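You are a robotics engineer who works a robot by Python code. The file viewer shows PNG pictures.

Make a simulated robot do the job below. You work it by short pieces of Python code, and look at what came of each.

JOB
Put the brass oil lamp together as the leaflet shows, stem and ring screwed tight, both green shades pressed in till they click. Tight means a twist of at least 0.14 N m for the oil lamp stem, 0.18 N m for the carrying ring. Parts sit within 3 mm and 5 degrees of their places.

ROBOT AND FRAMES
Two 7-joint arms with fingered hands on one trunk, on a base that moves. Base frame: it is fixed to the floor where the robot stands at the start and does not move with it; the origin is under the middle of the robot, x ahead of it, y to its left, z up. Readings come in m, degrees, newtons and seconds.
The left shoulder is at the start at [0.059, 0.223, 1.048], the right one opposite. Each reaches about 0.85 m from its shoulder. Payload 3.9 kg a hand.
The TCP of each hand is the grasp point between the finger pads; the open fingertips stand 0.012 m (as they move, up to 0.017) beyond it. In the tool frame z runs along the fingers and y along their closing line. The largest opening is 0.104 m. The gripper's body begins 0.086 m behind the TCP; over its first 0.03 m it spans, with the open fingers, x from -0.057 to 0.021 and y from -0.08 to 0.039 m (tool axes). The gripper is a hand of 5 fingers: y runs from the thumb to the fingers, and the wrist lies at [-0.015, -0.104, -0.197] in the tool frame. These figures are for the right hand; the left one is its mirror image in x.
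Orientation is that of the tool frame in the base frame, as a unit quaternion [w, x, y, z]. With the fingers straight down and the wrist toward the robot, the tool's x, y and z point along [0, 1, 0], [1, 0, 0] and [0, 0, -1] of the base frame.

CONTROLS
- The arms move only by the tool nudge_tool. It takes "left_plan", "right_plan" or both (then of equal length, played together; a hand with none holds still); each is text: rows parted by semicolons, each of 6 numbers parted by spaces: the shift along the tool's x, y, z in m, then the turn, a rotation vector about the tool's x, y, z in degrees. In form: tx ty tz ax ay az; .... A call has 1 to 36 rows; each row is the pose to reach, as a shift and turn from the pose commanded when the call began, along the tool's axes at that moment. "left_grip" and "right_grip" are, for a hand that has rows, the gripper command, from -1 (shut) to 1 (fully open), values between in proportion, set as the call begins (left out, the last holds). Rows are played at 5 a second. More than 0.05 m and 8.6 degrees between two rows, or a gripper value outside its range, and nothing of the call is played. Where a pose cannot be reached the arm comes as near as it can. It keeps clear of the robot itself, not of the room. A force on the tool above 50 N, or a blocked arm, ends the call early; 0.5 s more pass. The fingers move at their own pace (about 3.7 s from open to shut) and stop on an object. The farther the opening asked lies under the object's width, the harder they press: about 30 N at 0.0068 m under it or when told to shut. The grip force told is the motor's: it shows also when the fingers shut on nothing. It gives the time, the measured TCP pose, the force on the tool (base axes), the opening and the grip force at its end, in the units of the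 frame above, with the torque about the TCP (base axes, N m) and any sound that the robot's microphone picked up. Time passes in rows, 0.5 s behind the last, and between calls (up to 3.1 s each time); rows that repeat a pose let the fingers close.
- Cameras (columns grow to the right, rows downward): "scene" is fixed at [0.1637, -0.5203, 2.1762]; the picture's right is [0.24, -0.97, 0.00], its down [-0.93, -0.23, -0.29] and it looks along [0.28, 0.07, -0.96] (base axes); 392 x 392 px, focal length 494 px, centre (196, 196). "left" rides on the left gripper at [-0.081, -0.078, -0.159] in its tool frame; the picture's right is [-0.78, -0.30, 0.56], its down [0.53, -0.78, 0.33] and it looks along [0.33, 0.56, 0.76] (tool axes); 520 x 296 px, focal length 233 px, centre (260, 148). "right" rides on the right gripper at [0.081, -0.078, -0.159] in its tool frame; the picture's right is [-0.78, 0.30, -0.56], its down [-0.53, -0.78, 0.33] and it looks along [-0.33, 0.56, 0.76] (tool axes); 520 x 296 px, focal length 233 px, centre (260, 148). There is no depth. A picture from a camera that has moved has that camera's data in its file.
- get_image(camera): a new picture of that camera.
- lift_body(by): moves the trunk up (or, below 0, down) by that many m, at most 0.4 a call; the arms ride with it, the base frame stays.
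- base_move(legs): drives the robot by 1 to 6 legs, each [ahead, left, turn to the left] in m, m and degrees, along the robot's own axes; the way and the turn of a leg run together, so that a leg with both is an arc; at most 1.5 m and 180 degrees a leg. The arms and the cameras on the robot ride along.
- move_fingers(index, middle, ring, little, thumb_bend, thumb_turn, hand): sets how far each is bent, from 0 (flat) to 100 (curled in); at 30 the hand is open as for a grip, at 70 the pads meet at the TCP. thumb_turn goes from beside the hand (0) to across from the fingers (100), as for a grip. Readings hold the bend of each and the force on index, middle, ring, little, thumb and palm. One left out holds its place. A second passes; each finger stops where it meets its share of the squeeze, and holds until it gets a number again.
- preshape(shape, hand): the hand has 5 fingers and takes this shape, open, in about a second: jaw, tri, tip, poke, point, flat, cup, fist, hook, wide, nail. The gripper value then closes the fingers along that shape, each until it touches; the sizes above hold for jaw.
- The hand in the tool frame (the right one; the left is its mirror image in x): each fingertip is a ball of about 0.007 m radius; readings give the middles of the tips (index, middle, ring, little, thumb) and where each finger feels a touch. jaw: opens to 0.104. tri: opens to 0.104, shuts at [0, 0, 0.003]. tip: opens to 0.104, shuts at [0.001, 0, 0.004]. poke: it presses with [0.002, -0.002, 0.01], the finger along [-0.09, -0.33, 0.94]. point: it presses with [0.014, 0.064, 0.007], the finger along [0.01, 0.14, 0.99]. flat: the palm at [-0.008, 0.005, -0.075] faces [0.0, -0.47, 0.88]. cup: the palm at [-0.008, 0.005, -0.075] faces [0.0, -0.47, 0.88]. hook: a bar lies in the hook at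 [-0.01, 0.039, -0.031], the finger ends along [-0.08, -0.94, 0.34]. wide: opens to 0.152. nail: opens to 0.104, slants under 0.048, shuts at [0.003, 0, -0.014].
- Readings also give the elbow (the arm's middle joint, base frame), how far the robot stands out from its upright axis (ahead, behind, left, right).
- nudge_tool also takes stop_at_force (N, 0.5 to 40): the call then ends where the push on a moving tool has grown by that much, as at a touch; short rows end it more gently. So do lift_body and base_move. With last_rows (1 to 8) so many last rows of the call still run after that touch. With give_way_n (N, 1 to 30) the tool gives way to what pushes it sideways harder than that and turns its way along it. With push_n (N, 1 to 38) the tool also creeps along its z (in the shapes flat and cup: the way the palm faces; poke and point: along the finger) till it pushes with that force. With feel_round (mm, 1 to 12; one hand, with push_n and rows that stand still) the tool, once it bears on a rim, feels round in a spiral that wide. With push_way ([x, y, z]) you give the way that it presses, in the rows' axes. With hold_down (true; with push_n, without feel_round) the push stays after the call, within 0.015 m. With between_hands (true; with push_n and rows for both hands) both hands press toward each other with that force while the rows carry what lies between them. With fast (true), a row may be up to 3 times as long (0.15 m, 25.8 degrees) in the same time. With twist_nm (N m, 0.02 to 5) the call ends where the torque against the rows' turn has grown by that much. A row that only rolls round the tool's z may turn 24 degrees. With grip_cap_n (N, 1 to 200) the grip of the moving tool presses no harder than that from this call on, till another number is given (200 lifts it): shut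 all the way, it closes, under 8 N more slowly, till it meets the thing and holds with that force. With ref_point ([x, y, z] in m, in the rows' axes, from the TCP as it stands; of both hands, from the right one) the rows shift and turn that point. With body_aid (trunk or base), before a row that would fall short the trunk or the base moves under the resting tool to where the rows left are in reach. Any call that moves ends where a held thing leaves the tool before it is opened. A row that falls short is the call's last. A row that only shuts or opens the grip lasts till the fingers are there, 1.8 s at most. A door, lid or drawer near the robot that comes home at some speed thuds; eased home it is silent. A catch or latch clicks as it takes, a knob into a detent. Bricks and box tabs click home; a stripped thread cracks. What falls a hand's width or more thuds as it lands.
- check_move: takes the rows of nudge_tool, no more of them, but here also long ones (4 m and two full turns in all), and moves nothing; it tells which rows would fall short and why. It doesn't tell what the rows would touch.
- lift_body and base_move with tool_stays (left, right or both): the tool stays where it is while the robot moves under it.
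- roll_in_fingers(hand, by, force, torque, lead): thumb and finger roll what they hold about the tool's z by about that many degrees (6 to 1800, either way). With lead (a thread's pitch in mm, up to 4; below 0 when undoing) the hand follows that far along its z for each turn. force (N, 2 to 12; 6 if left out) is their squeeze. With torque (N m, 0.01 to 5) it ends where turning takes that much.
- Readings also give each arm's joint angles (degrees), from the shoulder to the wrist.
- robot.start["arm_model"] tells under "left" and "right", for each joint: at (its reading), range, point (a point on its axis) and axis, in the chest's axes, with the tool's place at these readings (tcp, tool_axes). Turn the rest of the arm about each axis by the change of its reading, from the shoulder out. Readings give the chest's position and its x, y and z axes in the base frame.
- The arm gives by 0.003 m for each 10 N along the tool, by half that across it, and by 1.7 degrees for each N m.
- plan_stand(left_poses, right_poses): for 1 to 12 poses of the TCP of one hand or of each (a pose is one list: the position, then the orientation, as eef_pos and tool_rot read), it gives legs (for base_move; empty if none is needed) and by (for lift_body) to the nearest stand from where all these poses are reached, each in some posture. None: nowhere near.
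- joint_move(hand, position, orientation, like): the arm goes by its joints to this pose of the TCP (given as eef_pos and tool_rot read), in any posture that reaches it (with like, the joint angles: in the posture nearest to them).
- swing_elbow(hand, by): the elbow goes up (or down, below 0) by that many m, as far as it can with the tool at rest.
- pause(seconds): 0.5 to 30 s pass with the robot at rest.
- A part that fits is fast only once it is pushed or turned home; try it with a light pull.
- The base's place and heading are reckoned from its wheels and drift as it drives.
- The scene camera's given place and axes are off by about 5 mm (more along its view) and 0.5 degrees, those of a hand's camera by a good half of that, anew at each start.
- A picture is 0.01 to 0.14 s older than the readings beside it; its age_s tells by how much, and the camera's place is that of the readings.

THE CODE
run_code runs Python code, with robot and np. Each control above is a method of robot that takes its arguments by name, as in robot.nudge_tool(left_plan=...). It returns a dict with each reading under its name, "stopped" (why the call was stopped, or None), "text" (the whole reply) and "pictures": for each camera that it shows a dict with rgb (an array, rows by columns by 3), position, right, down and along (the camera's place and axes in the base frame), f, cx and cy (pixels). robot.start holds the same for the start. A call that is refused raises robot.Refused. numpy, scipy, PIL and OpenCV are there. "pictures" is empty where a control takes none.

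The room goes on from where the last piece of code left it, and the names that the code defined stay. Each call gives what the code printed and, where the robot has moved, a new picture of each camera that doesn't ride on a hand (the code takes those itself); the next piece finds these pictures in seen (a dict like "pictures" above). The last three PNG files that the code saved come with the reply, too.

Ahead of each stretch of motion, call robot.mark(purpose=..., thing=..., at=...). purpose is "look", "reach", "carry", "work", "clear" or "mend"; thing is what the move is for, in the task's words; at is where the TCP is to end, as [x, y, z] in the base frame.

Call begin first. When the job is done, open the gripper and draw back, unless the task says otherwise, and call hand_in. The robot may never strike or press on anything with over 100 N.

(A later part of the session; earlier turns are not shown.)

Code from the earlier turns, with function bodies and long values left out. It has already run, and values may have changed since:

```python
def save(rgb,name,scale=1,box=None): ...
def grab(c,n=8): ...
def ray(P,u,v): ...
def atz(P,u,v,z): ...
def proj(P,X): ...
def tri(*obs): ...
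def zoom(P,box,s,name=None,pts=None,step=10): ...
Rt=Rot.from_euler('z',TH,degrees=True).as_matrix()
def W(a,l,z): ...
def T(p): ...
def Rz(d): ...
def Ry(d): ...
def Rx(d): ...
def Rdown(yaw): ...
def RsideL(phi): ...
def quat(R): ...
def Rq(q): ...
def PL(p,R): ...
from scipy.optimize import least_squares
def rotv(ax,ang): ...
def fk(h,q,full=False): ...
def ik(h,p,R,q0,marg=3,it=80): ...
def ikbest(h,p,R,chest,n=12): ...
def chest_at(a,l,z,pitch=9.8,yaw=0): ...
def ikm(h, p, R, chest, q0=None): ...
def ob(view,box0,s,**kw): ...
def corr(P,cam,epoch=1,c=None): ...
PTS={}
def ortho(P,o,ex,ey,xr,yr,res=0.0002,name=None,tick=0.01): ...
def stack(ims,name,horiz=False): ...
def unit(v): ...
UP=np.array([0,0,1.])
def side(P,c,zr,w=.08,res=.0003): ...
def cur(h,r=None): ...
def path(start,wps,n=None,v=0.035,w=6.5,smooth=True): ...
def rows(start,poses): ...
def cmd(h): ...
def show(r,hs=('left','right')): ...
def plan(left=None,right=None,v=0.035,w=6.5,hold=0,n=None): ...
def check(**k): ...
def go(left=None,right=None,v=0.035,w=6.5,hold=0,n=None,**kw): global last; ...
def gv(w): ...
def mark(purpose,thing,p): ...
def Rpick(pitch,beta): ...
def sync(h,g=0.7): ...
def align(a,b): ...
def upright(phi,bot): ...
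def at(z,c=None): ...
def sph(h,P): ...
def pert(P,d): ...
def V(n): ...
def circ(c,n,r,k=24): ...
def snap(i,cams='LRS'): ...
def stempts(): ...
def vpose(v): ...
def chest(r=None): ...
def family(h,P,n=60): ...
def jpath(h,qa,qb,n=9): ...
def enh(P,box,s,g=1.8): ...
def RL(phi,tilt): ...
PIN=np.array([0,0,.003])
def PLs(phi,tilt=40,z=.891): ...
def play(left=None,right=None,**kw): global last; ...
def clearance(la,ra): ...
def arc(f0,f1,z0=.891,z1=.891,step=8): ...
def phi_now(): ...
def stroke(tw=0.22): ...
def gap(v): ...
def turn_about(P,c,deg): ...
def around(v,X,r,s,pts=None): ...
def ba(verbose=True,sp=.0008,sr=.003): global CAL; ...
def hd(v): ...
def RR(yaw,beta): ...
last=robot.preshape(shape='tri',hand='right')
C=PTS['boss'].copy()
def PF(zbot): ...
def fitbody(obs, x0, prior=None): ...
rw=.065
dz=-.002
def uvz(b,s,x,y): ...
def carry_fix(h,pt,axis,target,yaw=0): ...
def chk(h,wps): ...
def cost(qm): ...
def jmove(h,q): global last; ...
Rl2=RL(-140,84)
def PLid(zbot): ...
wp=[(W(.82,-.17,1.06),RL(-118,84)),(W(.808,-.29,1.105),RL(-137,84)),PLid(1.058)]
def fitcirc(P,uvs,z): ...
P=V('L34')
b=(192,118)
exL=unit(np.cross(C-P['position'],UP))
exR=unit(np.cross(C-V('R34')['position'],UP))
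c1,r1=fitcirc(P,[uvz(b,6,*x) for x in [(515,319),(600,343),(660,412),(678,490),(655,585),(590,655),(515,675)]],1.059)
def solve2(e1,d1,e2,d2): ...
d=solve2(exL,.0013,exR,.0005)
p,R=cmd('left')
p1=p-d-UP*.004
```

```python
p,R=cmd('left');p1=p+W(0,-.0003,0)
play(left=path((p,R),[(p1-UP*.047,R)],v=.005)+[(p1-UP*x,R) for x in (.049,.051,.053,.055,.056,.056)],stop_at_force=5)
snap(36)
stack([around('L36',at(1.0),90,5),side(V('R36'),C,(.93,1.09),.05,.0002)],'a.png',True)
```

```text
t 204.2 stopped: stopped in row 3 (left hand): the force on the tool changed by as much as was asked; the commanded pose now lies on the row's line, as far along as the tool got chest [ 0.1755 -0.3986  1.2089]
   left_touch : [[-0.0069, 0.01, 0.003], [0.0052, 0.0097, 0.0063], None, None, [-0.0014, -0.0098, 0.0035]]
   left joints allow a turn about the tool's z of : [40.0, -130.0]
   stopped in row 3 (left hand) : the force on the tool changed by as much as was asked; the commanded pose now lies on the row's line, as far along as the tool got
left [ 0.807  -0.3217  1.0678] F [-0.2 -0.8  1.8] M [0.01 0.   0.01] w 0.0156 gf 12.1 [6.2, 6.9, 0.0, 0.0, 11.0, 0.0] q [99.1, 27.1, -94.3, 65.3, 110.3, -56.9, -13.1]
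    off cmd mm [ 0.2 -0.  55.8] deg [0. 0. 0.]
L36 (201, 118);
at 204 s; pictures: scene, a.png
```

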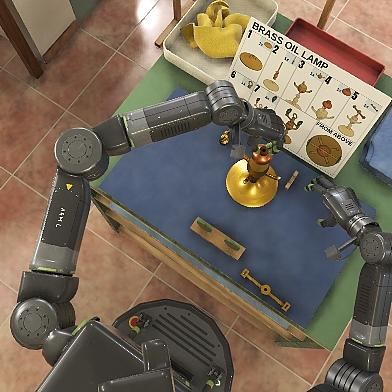

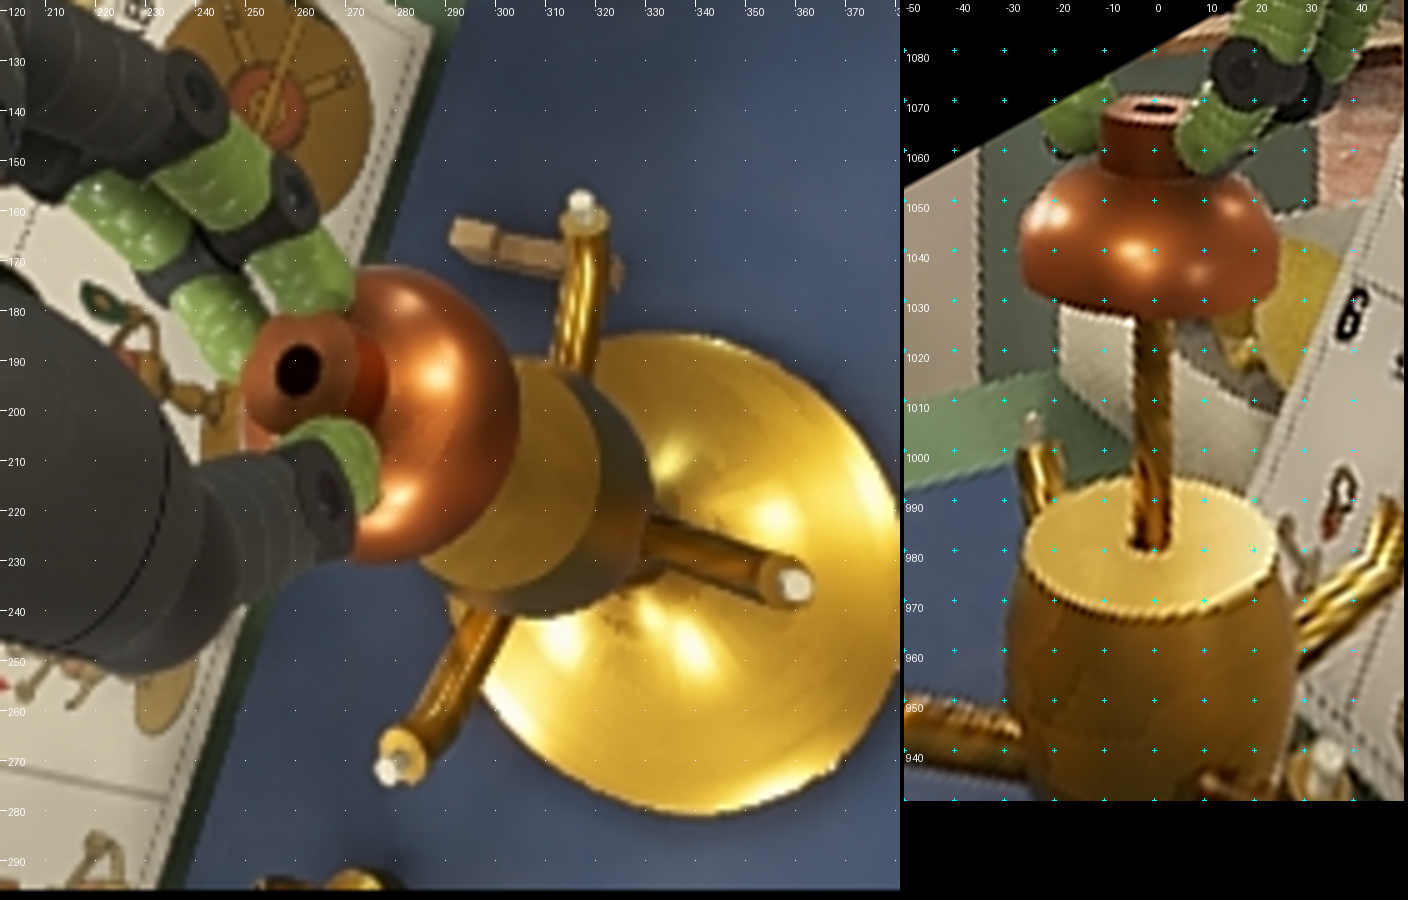

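```python
P=V('L36');b=(201,118)
c1,r1=fitcirc(P,[uvz(b,5,*x) for x in [(375,266),(450,287),(503,345),(520,415),(500,490),(445,545),(380,563)]],1.037)
c2,r2=fitcirc(P,[uvz(b,5,*x) for x in [(520,357),(575,395),(600,470),(580,545),(510,590),(450,582)]],.9815)
print((c1-C)@exL,r1,(c2-C)@exL,r2,'hole',(atz(P,*uvz(b,5,298,369),1.068)-C)@exL)
fp,fR=fitbody([(P,(0,-rw,dz),uvz(b,5,580,201)),(P,(-rw,0,dz),uvz(b,5,797,587)),(P,(0,rw,dz),uvz(b,5,385,772))],(at(.9815),86),prior=.003);print((fp-C)@exL)
stack([side(P,C,(.93,1.10),.035,.00018),side(V('R36'),C,(1.0,1.08),.035,.0001)],'a.png',True)
```

```text
0.0005301623617451196 0.027144743531274506 0.00025689185209312656 0.02541018329773467 hole 0.0007614280741585296
fit [ 0.8045 -0.3245  0.9825] heading -3.84 tilt [-0. -0.] res px 0.02
2.0887405586159935e-05
at 204 s; pictures: a.png
```

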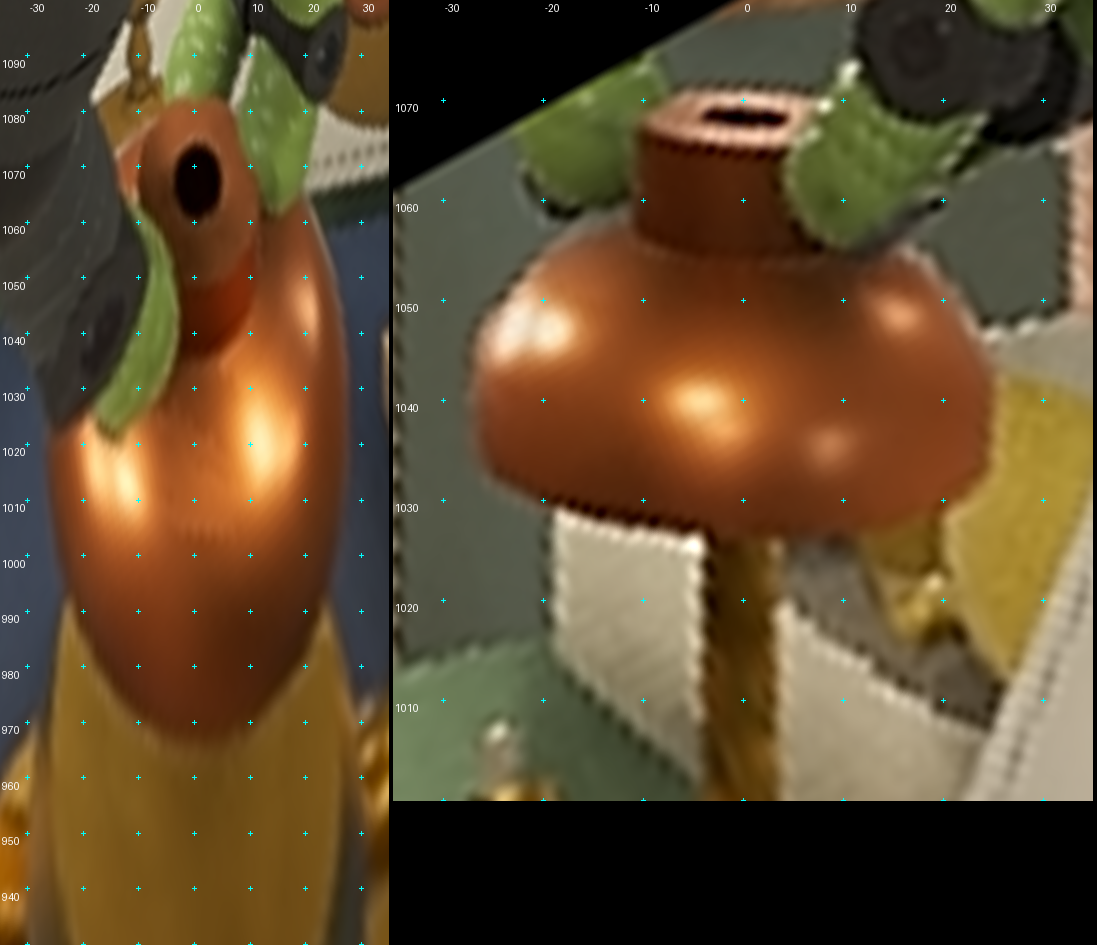

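```python
d_bot=solve2(exL,.0004,exR,-.0009);d_top=solve2(exL,.0006,exR,.0002)
lb=at(1.0345)+d_bot;axl=unit(at(1.068)+d_top-lb)
P1=carry_fix('left',lb,axl,at(1.0358));p1,R=P1
play(left=[P1,P1]+path(P1,[(p1-UP*.048,R)],v=.005)+[(p1-UP*x,R) for x in (.050,.052,.054,.056,.057,.057)],stop_at_force=6)
snap(37)
stack([around('L37',at(1.0),90,5),side(V('R37'),C,(.93,1.09),.05,.0002)],'a.png',True)
```

```text
t 208.2 stopped: None chest [ 0.175  -0.3986  1.209 ]
   left_touch : [[-0.0068, 0.0108, 0.0034], [0.0051, 0.0103, 0.0069], None, None, [-0.0009, -0.01, 0.0025]]
   left joints allow a turn about the tool's z of : [40.0, -140.0]
left [ 0.8059 -0.321   1.0139] F [ 0.4 -0.2  3.5] M [-0.   -0.04  0.02] w 0.0156 gf 12.2 [5.9, 8.5, 0.0, 0.0, 11.3, 0.1] q [93.1, 28.9, -94.2, 68.4, 106.5, -50.3, -14.0]
    off cmd mm [-1.2  0.1  1.8] deg [-0.2 -0.  -0.5]
L37 (179, 106);
at 208 s; pictures: scene, a.png
```

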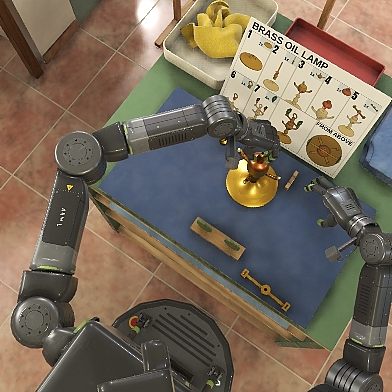

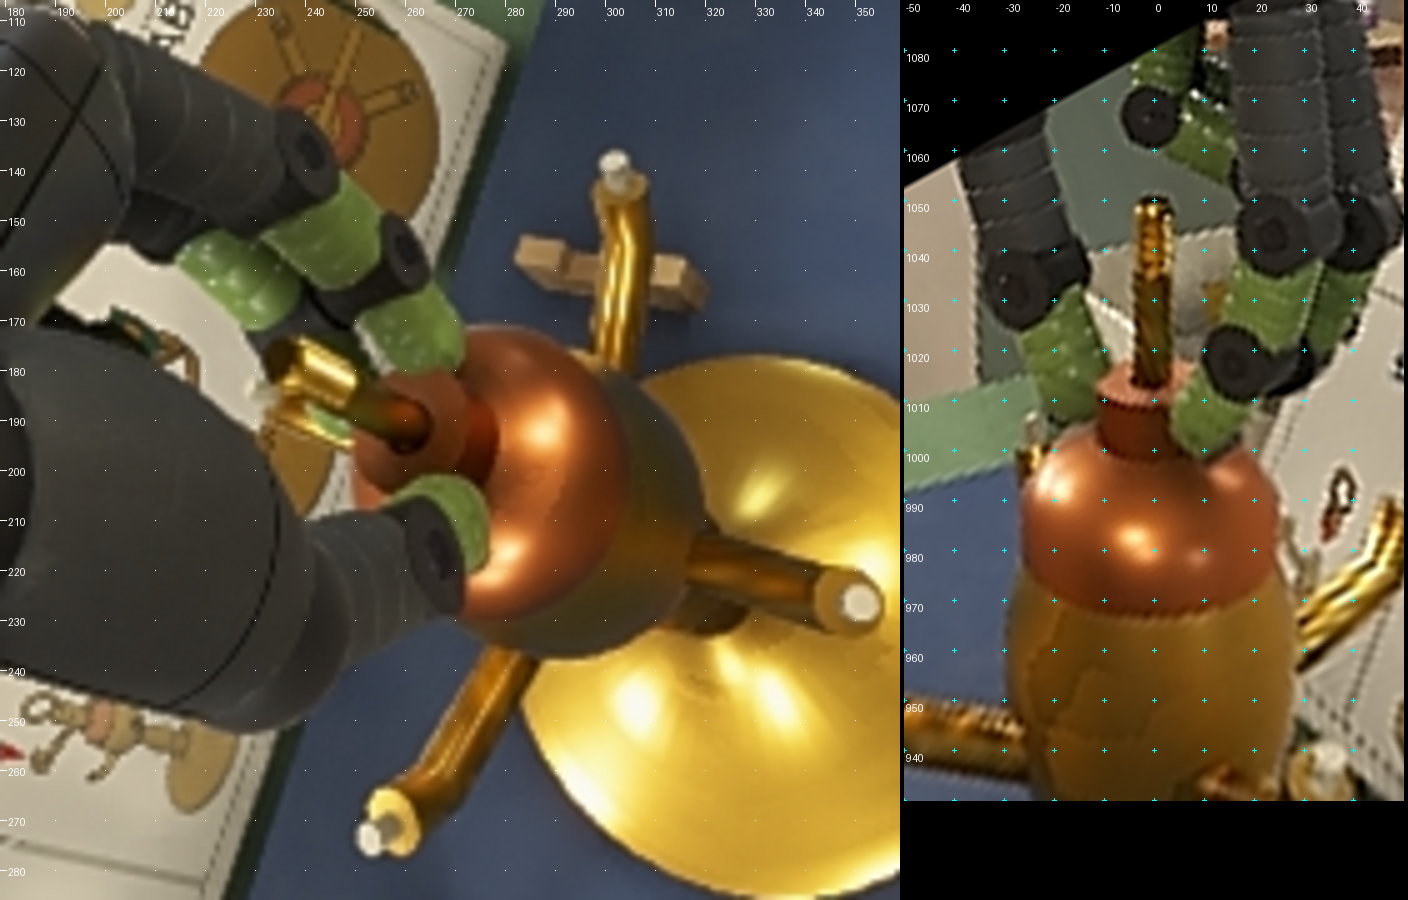

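```python
Bc=PTS['bar'].copy();bh=hd(PTS['bar']-PTS['slotB']);print('bar heading',bh)
Rb=Rdown(bh-90+8);Gb=(at(.826,Bc)-Rb@PIN,Rb)
print(chk('right',[(Gb[0]+UP*.1,Rb),Gb,(Gb[0]+UP*.15,Rb),(at(1.08),Rdown(49)),(at(1.02),Rdown(49))]))
p,R=cmd('left');LW2=(W(.828,-.165,.985),RL(-110,45))
la=[(p+UP*.001,R)]*2+path((p,R),[(p+UP*.065,R),(W(.815,-.26,1.075),RL(-128,72)),LW2],v=.03)
print(chk('left',la))
ra=path(cmd('right'),[(Gb[0]+UP*.11+W(.03,0,0),Rb),(Gb[0]+UP*.04,Rb)],len(la))
print(clearance(la,ra))
mark('reach','crossbar',Gb[0])
play(left=la,right=ra,left_grip=gv(.044),right_grip=gv(.044))
sync('left',.5);sync('right',.5);snap(38)
stack([zoom(V('L38'),(0,0,520,296),2,pts=[at(1.0135),at(1.05)],step=20),zoom(V('R38'),(0,0,520,296),2,pts=[PTS[k] for k in('bar','slotB','blk1','boss')],step=20)],'a.png')
zoom(V('R38'),(130,140,330,260),7,'b.png',pts=circ(Bc,UP,.014)+[Bc])
```

```text
bar heading 84.30510244076407
every row is in reach
every row is in reach
[0.064 0.074 0.089 0.114 0.146 0.183 0.22  0.251 0.279 0.307 0.333 0.354 0.37 ]
t 212.1 stopped: None chest [ 0.1741 -0.3973  1.2086]
   left joints allow a turn about the tool's z of : [20.0, -90.0]
   right joints allow a turn about the tool's z of : [30.0, -250.0]
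left [ 0.827  -0.1641  0.9838] F [ 0.2  0.5 -0.6] M [ 0.04  0.04 -0.02] w 0.0442 gf 0.0 [0.0, 0.0, 0.0, 0.1, 0.0, 0.0] q [78.5, 38.3, -81.4, 41.8, 137.4, -61.4, -18.8]
    off cmd mm [-1.   0.9 -1.2] deg [-0.2  0.2 -0.1]
right [ 0.5672 -0.5157  0.8672] F [ 0.9 -0.2  0.4] M [ 0.03 -0.01  0.05] w 0.0434 gf 0.0 [0.0, 0.0, 0.0, 0.0, 0.0, 0.0] q [30.3, 36.5, -55.7, 130.6, 13.5, -93.7, 61.4]
    off cmd mm [ 1.4  1.6 -1.8] deg [0.  0.  0.1]
at 212 s; pictures: scene, a.png, b.png
```

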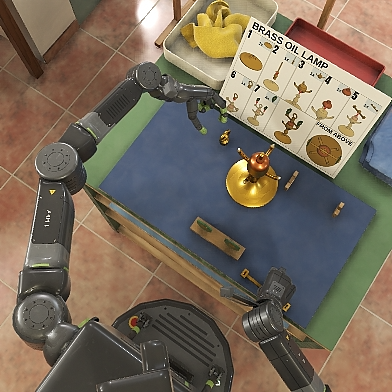

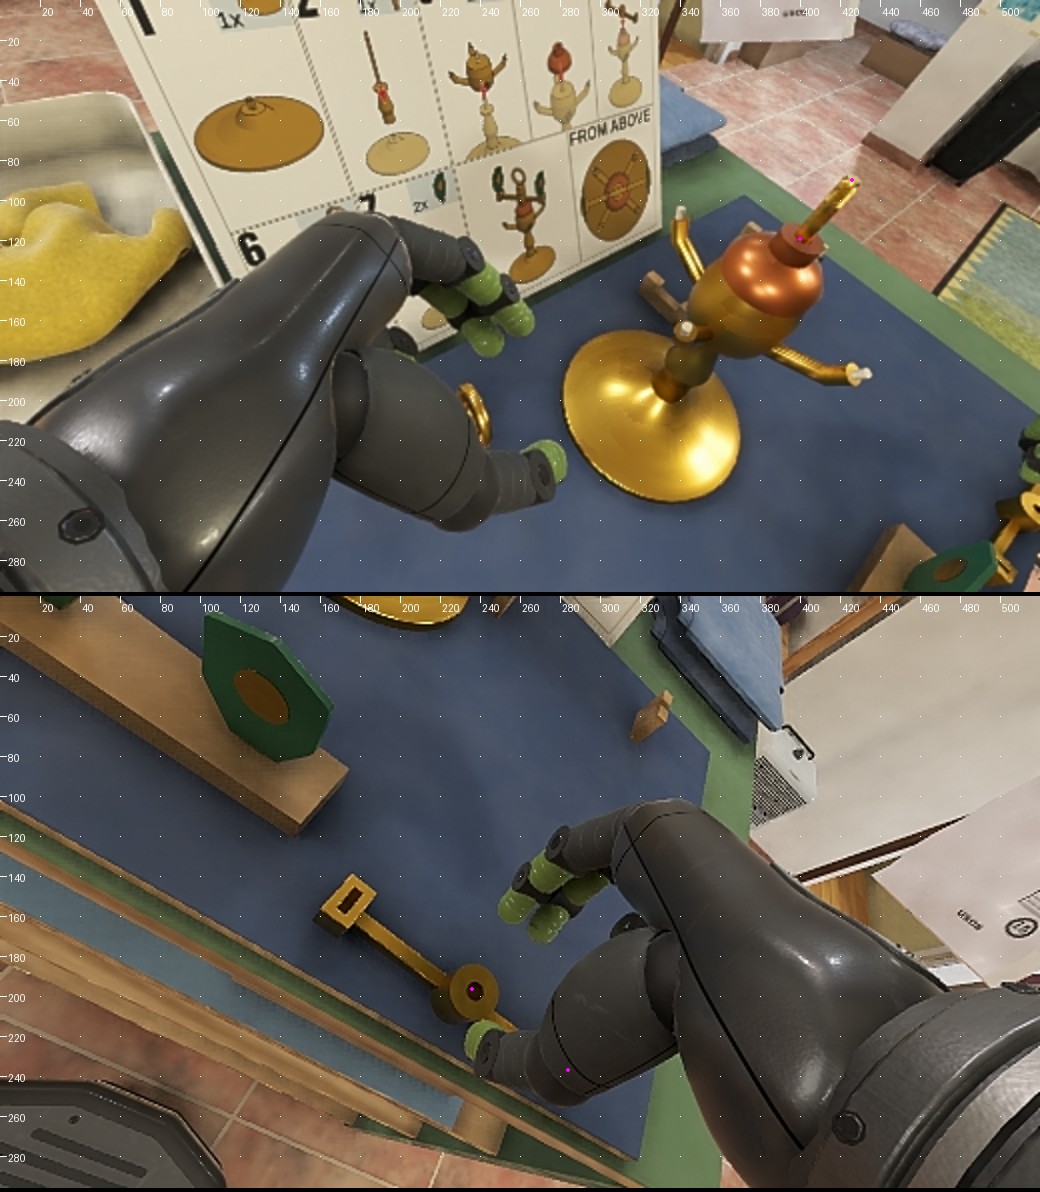

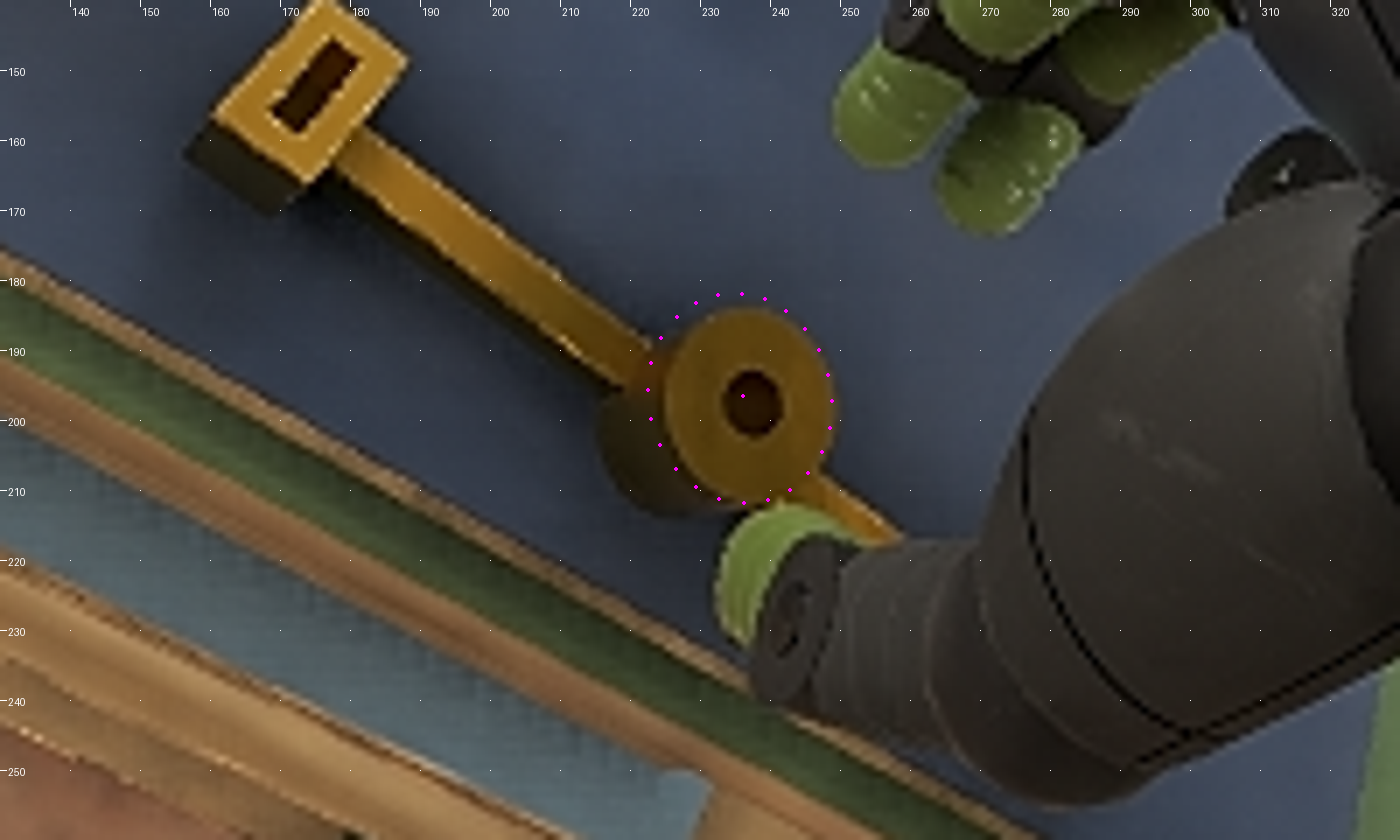

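```python
ob('R38',(130,140),7,bar=(753,403),slotA=(316,86));ob('R38',(0,-298),2,m3=(711,752),m4=(638,1158),blk3=(348,770),blk4=(301,821))
ba(['bar','slotA','slotB','blk3','blk4','m4'])
Bc=PTS['bar'].copy();bh=hd(PTS['slotA']-PTS['slotB']);print('bar heading',bh,np.linalg.norm(PTS['slotA']-PTS['slotB']))
Rb=Rdown(bh-90+8);Gb=(at(.825,Bc)-Rb@PIN,Rb)
mark('reach','crossbar',Gb[0])
go(right=[Gb],v=.018,right_grip=gv(.038));sync('right',.4)
snap(39,'R')
around('R39',Bc,80,6,circ(Bc,UP,.013)+[Bc,PTS['slotA']]).save('a.png')
```

```text
bar [ 0.5653 -0.5177  0.8341] [0.9 0.9 1.3] [('L2', 0.1), ('R0', 0.2), ('R2', 0.1), ('R38', 0.2), ('S0', 0.3)]
slotB [ 0.5584 -0.5875  0.8275] [1.  0.9 1.7] [('L2', 0.1), ('R0', 0.2), ('R2', 0.3), ('S0', 0.2)]
m4 [ 0.541  -0.6623  0.8109] [1.1 1.1 1.1] [('R2', 0.1), ('R38', 0.2), ('S0', 0.4)]
slotA [ 0.5712 -0.4482  0.8314] [1.7 1.1 4.5] [('R38', 0.0), ('S0', 0.1)]
blk3 [ 0.6301 -0.4128  0.8269] [1.7 0.9 2.7] [('R38', 0.1), ('S0', 0.4)]
blk4 [ 0.5881 -0.4129  0.8352] [1.7 0.8 3.5] [('R38', 0.0), ('S0', 0.1)]
cal [ 0.0033 -0.0017  0.0039  0.0003  0.0019 -0.0011 -0.0004  0.0002 -0.0018 -0.0097 -0.0024 -0.0008] sd [0.8 0.8 1.  1.8 2.1 2.1 1.  1.  1.  2.1 2.  1.9] cost 42.3
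bar heading 84.74443656325803 0.13992429770147838
t 213.5 stopped: None chest [ 0.174  -0.3972  1.2086]
   right joints allow a turn about the tool's z of : [40.0, -250.0]
right [ 0.5647 -0.5175  0.8274] F [0.1 0.4 0.5] M [0.   0.02 0.01] w 0.0361 gf 0.1 [0.0, 0.0, 0.1, 0.0, 0.0, 0.0] q [26.3, 37.2, -57.8, 126.5, 9.1, -86.9, 61.8]
    off cmd mm [-0.6  0.2 -0.6] deg [ 0.   0.  -0.1]
R39 (182, 106);
at 213 s; pictures: scene, a.png
```

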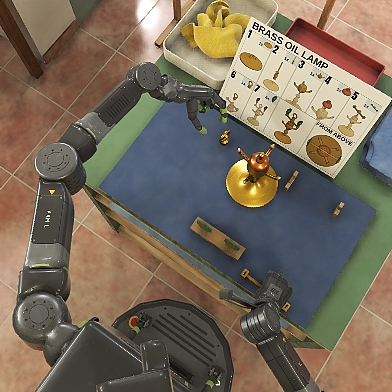

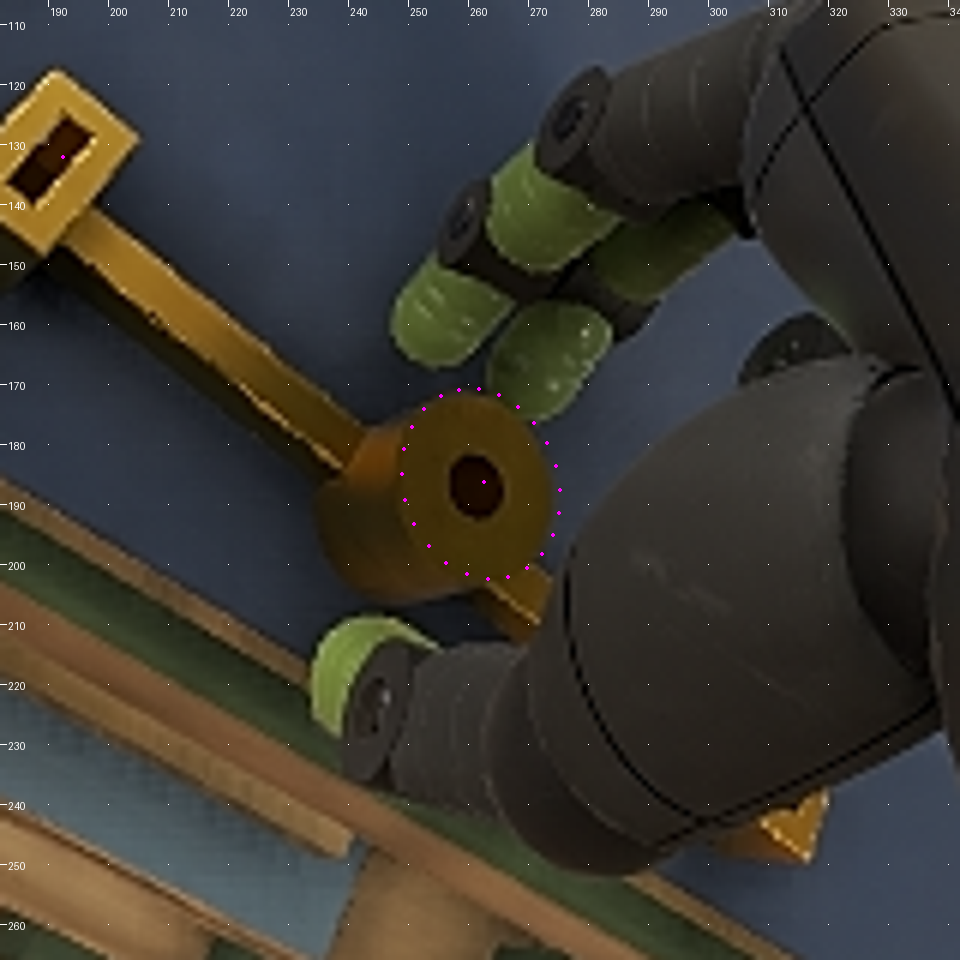

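```python
ob('R39',(182,106),6,bar=(477,487),slotA=(51,162))
P=cmd('right')
play(right=[P]*5,right_grip=-1,grip_cap_n=14)
Rb2=Rdown(49)
if last['right_gripper_width']>.014:
    Eb=(at(1.058+.013)-Rb2@PIN,Rb2)
    mark('carry','crossbar',Eb[0])
    go(right=[(P[0]+UP*.08,P[1]),(W(.67,-.46,1.06),Rdown(28)),(W(.77,-.36,1.095),Rdown(46)),(Eb[0]+UP*.012,Rb2),Eb]);sync('right',.4)
snap(40)
stack([around('R40',at(1.05),100,5),side(V('L40'),C,(.96,1.12),.075,.00018)],'a.png',True)
```

```text
t 216.0 stopped: None chest [ 0.174  -0.3973  1.2086]
   left_mean force : [-0.02, 0.0, 0.03]
   right_mean force : [-0.13, 0.15, 0.02]
   right_touch : [[0.0065, 0.0111, 0.0036], [-0.0067, 0.012, 0.0038], None, None, [0.0002, -0.0121, 0.0033]]
   right joints allow a turn about the tool's z of : [40.0, -250.0]
right [ 0.5647 -0.5175  0.8276] F [-0.3 -0.6 -0.7] M [-0.02  0.02  0.02] w 0.0194 gf 13.5 [5.4, 5.3, 0.0, 0.1, 11.0, 0.0] q [26.4, 37.2, -57.8, 126.5, 9.2, -86.9, 61.7]
    off cmd mm [-0.4  0.1 -0.2] deg [-0.1  0.1  0.1]
t 220.0 stopped: None chest [ 0.1759 -0.3971  1.209 ]
   right_touch : [[0.0066, 0.0103, 0.0041], [-0.0076, 0.0119, 0.0028], None, None, [-0.0004, -0.0117, 0.0027]]
   right joints allow a turn about the tool's z of : [90.0, -30.0]
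right [ 0.8059 -0.3246  1.0742] F [ 0.1 -0.1 -1.4] M [ 0.   -0.01  0.01] w 0.0193 gf 14.3 [6.2, 6.6, 0.0, 0.0, 12.3, 0.1] q [79.6, -1.6, -49.4, 55.6, 57.4, -77.5, -4.0]
    off cmd mm [0.3 0.1 0.2] deg [ 0.1  0.1 -0.2]
R40 (141, 94);
at 220 s; pictures: scene, a.png
```

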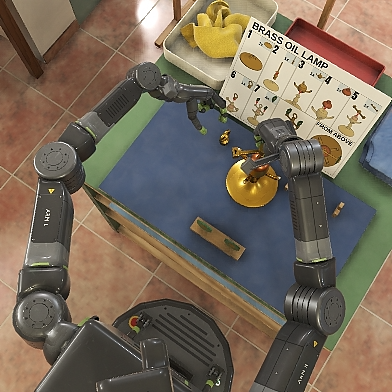

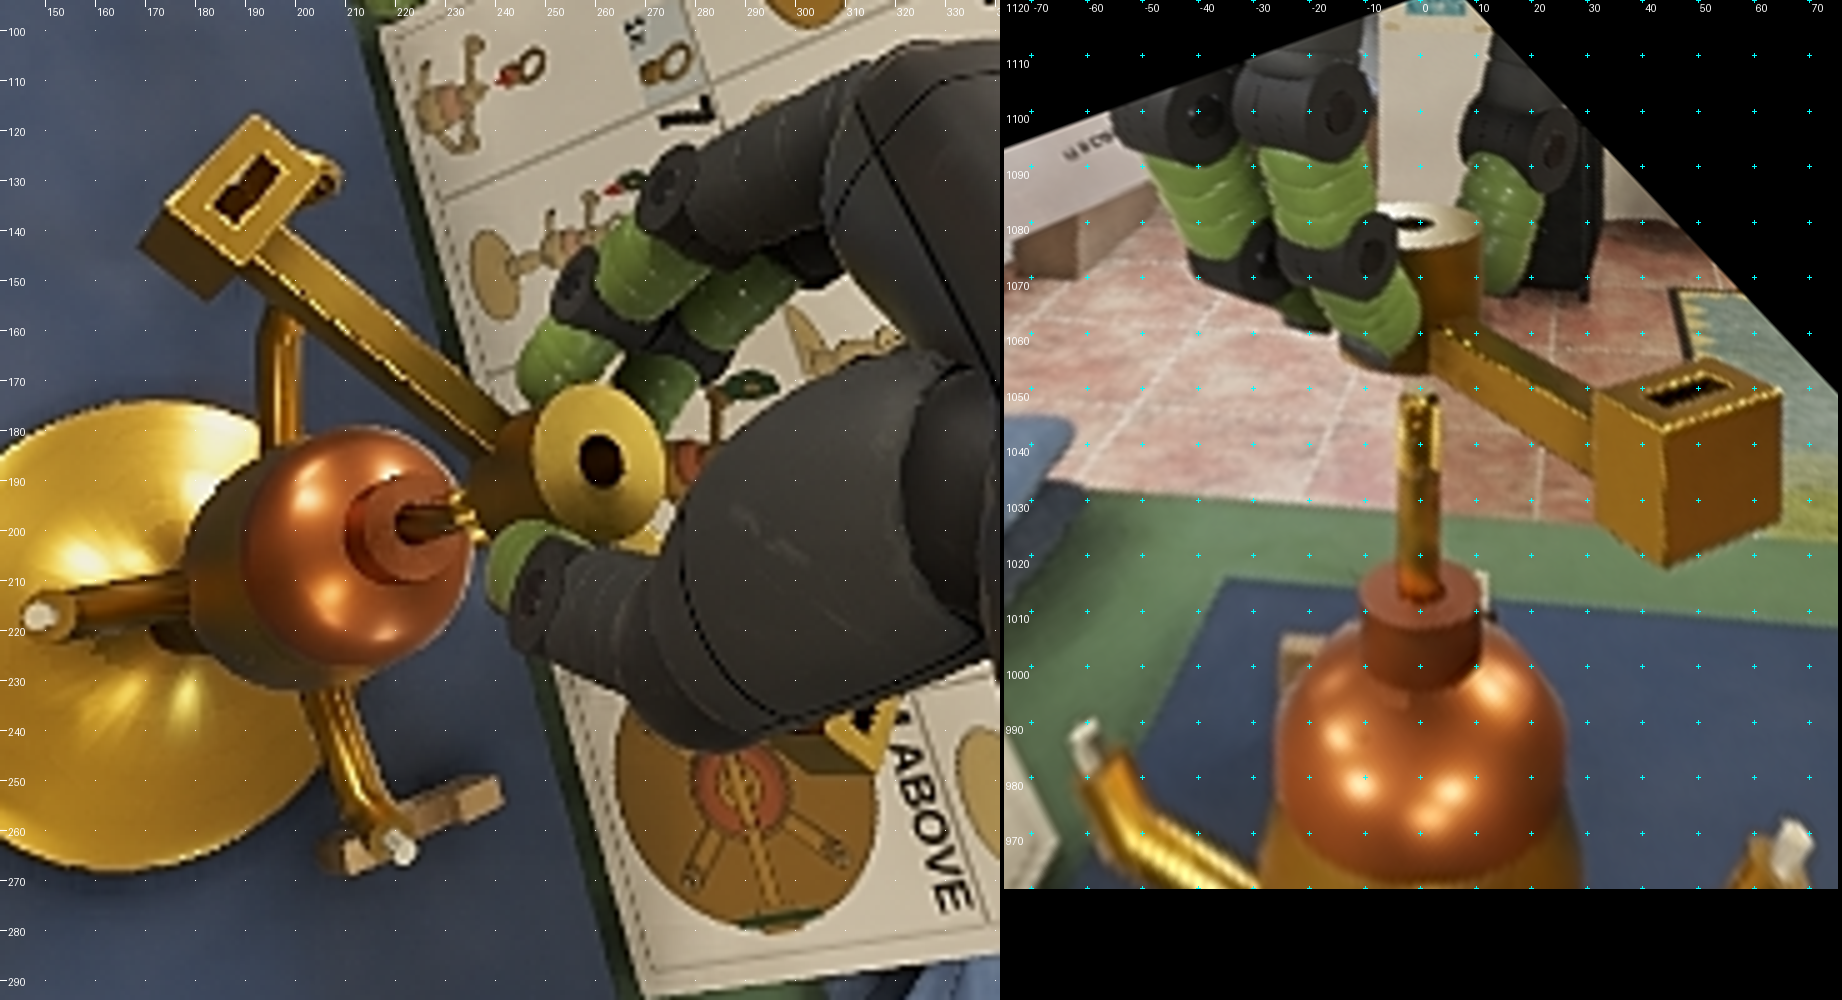

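```python
P=V('R40');b=(141,94);exR=unit(np.cross(C-P['position'],UP));exL=unit(np.cross(C-V('L40')['position'],UP))
def sidept(P,c,x,z): return at(z,c)+unit(np.cross(at(0,c)-P['position'],UP))*x
hub,e=tri((P,*uvz(b,5,601,462)),(V('L40'),*proj(V('L40'),sidept(V('L40'),C,(1411-1004)*.00018-.075,1.12-223*.00018))));print('hub',T(hub-C),hub[2],e)
sl,e=tri((P,*uvz(b,5,246,190)),(V('L40'),*proj(V('L40'),sidept(V('L40'),C,(1686-1004)*.00018-.075,1.12-391*.00018))));print('slot',T(sl),e,hd(sl-hub),np.linalg.norm((sl-hub)[:2]),sl[2]-hub[2])
print('R lateral: hub',(hub-C)@exR,'lid hole',(atz(P,*uvz(b,5,412,524),1.0135)-C)@exR)
wa=atz(P,*uvz(b,5,37,616),.9795);wb=atz(P,*uvz(b,5,403,852),.9795);print('spouts',hd(wa-C),hd(wb-C),hd(wa-wb))
side(P,C,(.99,1.10),.03,.00012).save('a.png')
```

```text
hub [0.0016 0.0008 0.2275] 1.0799568980644578 [0.0001, 0.0001]
slot [ 0.7619 -0.2704  1.0753] [0.0006, 0.0006] 130.31036703028275 0.07003444815953025 -0.004622938616583694
R lateral: hub -0.0007035316976633604 lid hole -0.0018898605435843144
spouts 175.1163935770871 -94.48858715518216 131.33394989041707
at 220 s; pictures: a.png
```

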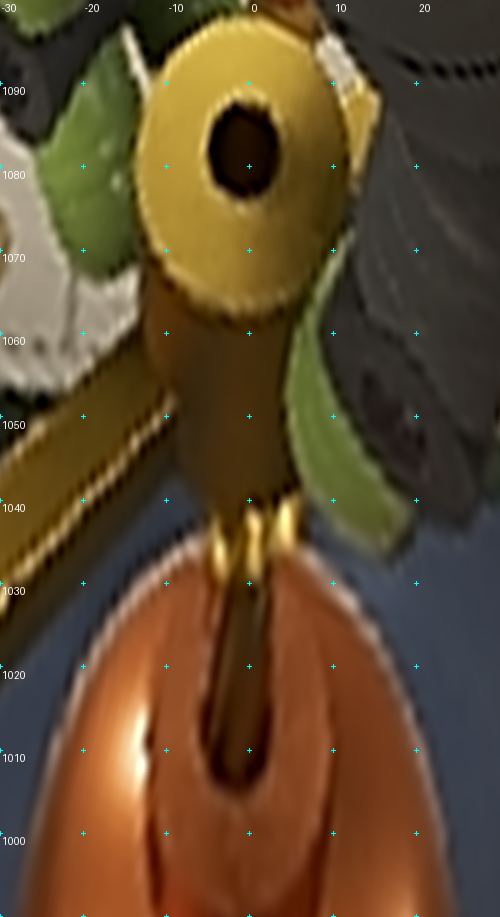

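```python
d=solve2(exL,-.0015,exR,.0004);print(T(d))
p1,R=carry_fix('right',hub,UP,hub-d-UP*.003,yaw=.9)
mark('carry','crossbar',p1-UP*.041)
play(right=[(p1,R)]*2+path((p1,R),[(p1-UP*.035,R)],v=.005)+[(p1-UP*x,R) for x in (.037,.039,.041,.043,.044,.044)],stop_at_force=6)
snap(41)
stack([around('R41',at(1.03),110,4),side(V('L41'),C,(.96,1.10),.075,.00018)],'a.png',True)
```

```text
[ 0.0016 -0.0003  0.    ]
t 223.4 stopped: None chest [ 0.1755 -0.3973  1.2091]
   right_touch : [[0.0067, 0.0116, 0.0035], [-0.0071, 0.0119, 0.0026], None, None, [0.0013, -0.0114, 0.0028]]
   right joints allow a turn about the tool's z of : [90.0, -30.0]
right [ 0.804  -0.3252  1.0299] F [ 1.3 -0.3  3.7] M [ 0.05  0.02 -0.01] w 0.0191 gf 13.7 [7.1, 5.8, 0.1, 0.0, 12.5, 0.0] q [74.8, -0.7, -50.4, 57.3, 56.0, -74.3, -5.4]
    off cmd mm [-0.2 -0.9  2.8] deg [ 0.1 -0.1  0.1]
R41 (148, 78);
at 223 s; pictures: scene, a.png
```

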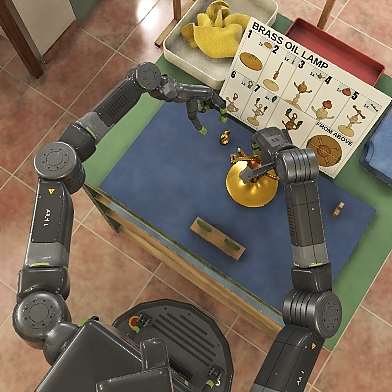

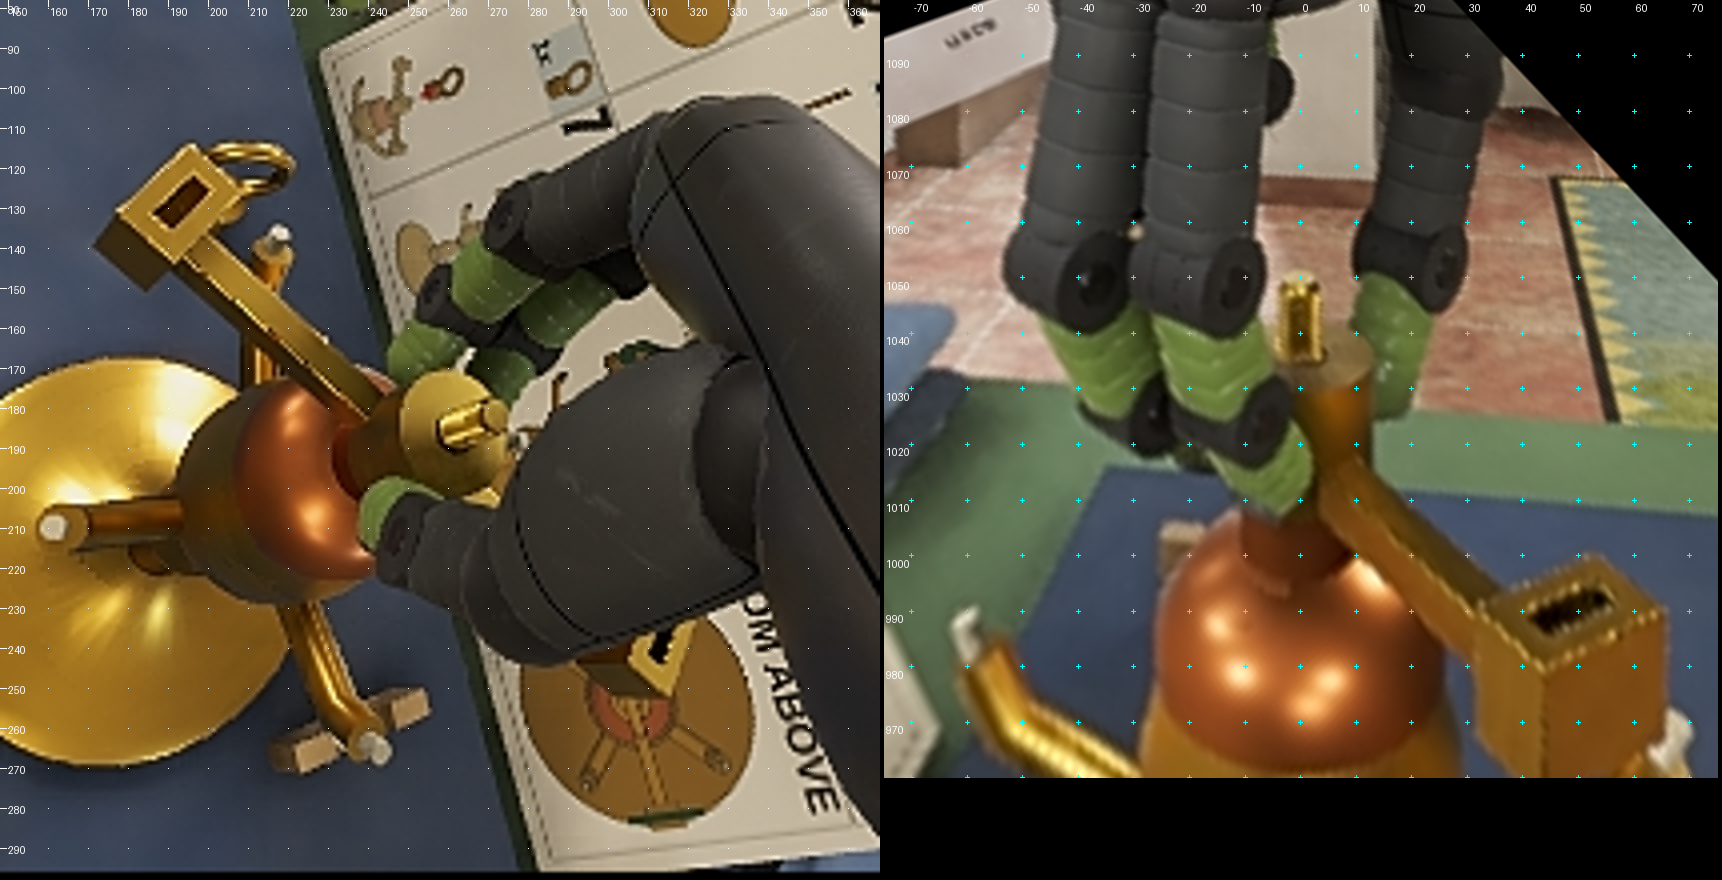

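```python
P=V('R41');b=(148,78)
sa=atz(P,*uvz(b,4,182,200),1.031);sb=atz(P,*uvz(b,4,661,642),1.031);hb=atz(P,*uvz(b,4,454,430),1.0355);print(hd(sa-sb),hd(sa-hb),np.linalg.norm(sa-sb),T(hb))
fp,fR=fitbody([(P,(rw,0,dz),uvz(b,4,279,233)),(P,(0,rw,dz),uvz(b,4,52,527)),(P,(-rw,0,dz),uvz(b,4,379,751))],(at(.9815),86),prior=.003)
def ringpts(c,h,R=np.eye(3)):
    e=Rt@Rz(h)@np.array([1,0,0.])
    pts=circ(np.zeros(3),UP,.013,16)+circ(UP*.016,UP,.013,16)+[UP*.042+.0165*(np.cos(t)*e+np.sin(t)*UP) for t in np.linspace(0,6.28,24)]
    return [c+R@x for x in pts]
rc=W(.8715,-.186,.812)
stack([around(v,rc+UP*.03,40,5,ringpts(rc,-10)) for v in ('L11','L13','L31','R29')],'a.png',True)
stack([side(V(v),rc,(.79,.89),.03,.0002) for v in ('L11','L13','L31','R25','R29')],'b.png',True)
```

```text
127.69695394325645 128.4816025243801 0.14152017853094992 [ 0.8057 -0.3229  1.0355]
fit [ 0.8047 -0.3225  0.9815] heading 86.39 tilt [-0.01 -0.04] res px 0.2
L11 (14, 63); L13 (244, 81); L31 (340, 51); R29 (183, 115);
at 223 s; pictures: a.png, b.png
```

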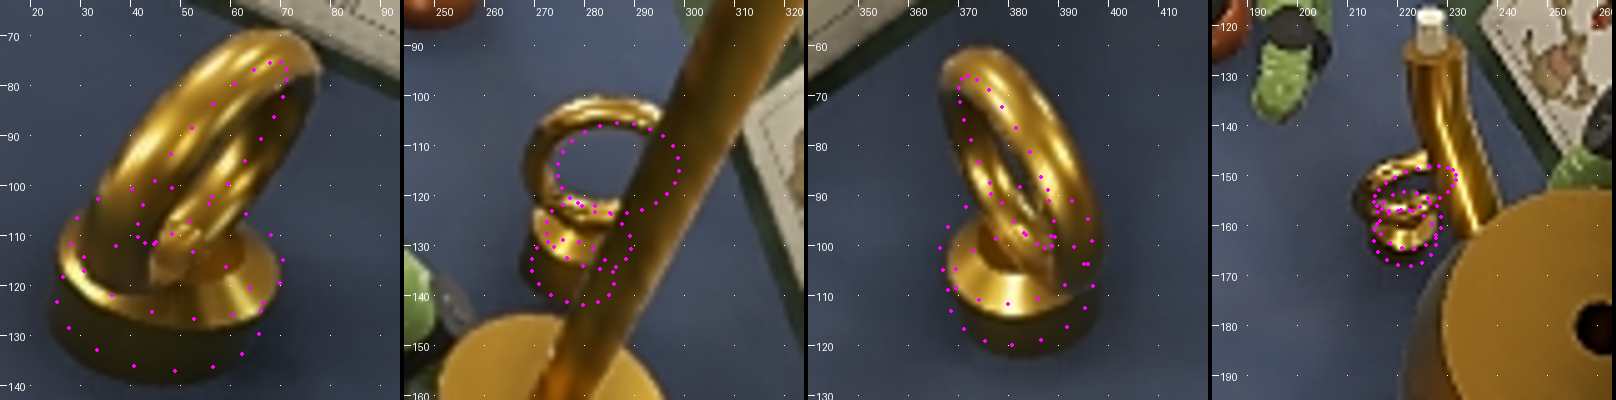

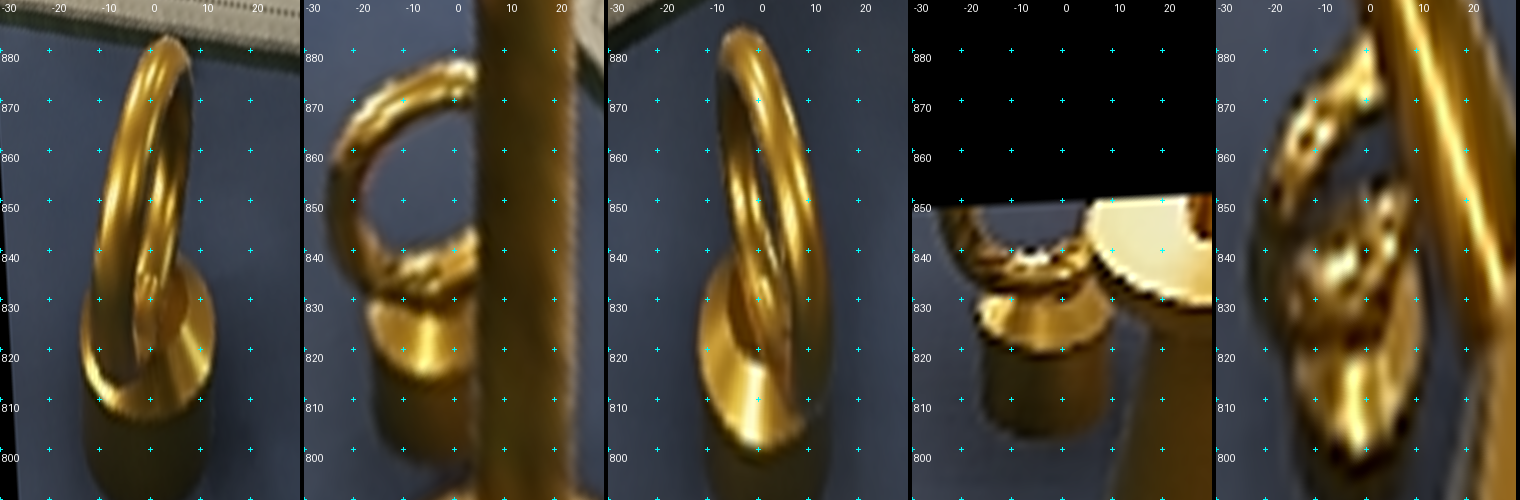

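```python
e_r=W(0,-1,0);v_=PTS['lfc']-PTS['lf2'];e_u=unit(v_-(v_@e_r)*e_r);print(T(e_u))
stack([ortho(V(v),PTS['lfc'],e_r,e_u,(-.056,.056),(-.056,.056),.00014) for v in ('R25','L5')],'a.png',True)
```

```text
[ 0.4842 -0.      0.875 ]
at 223 s; pictures: a.png
```

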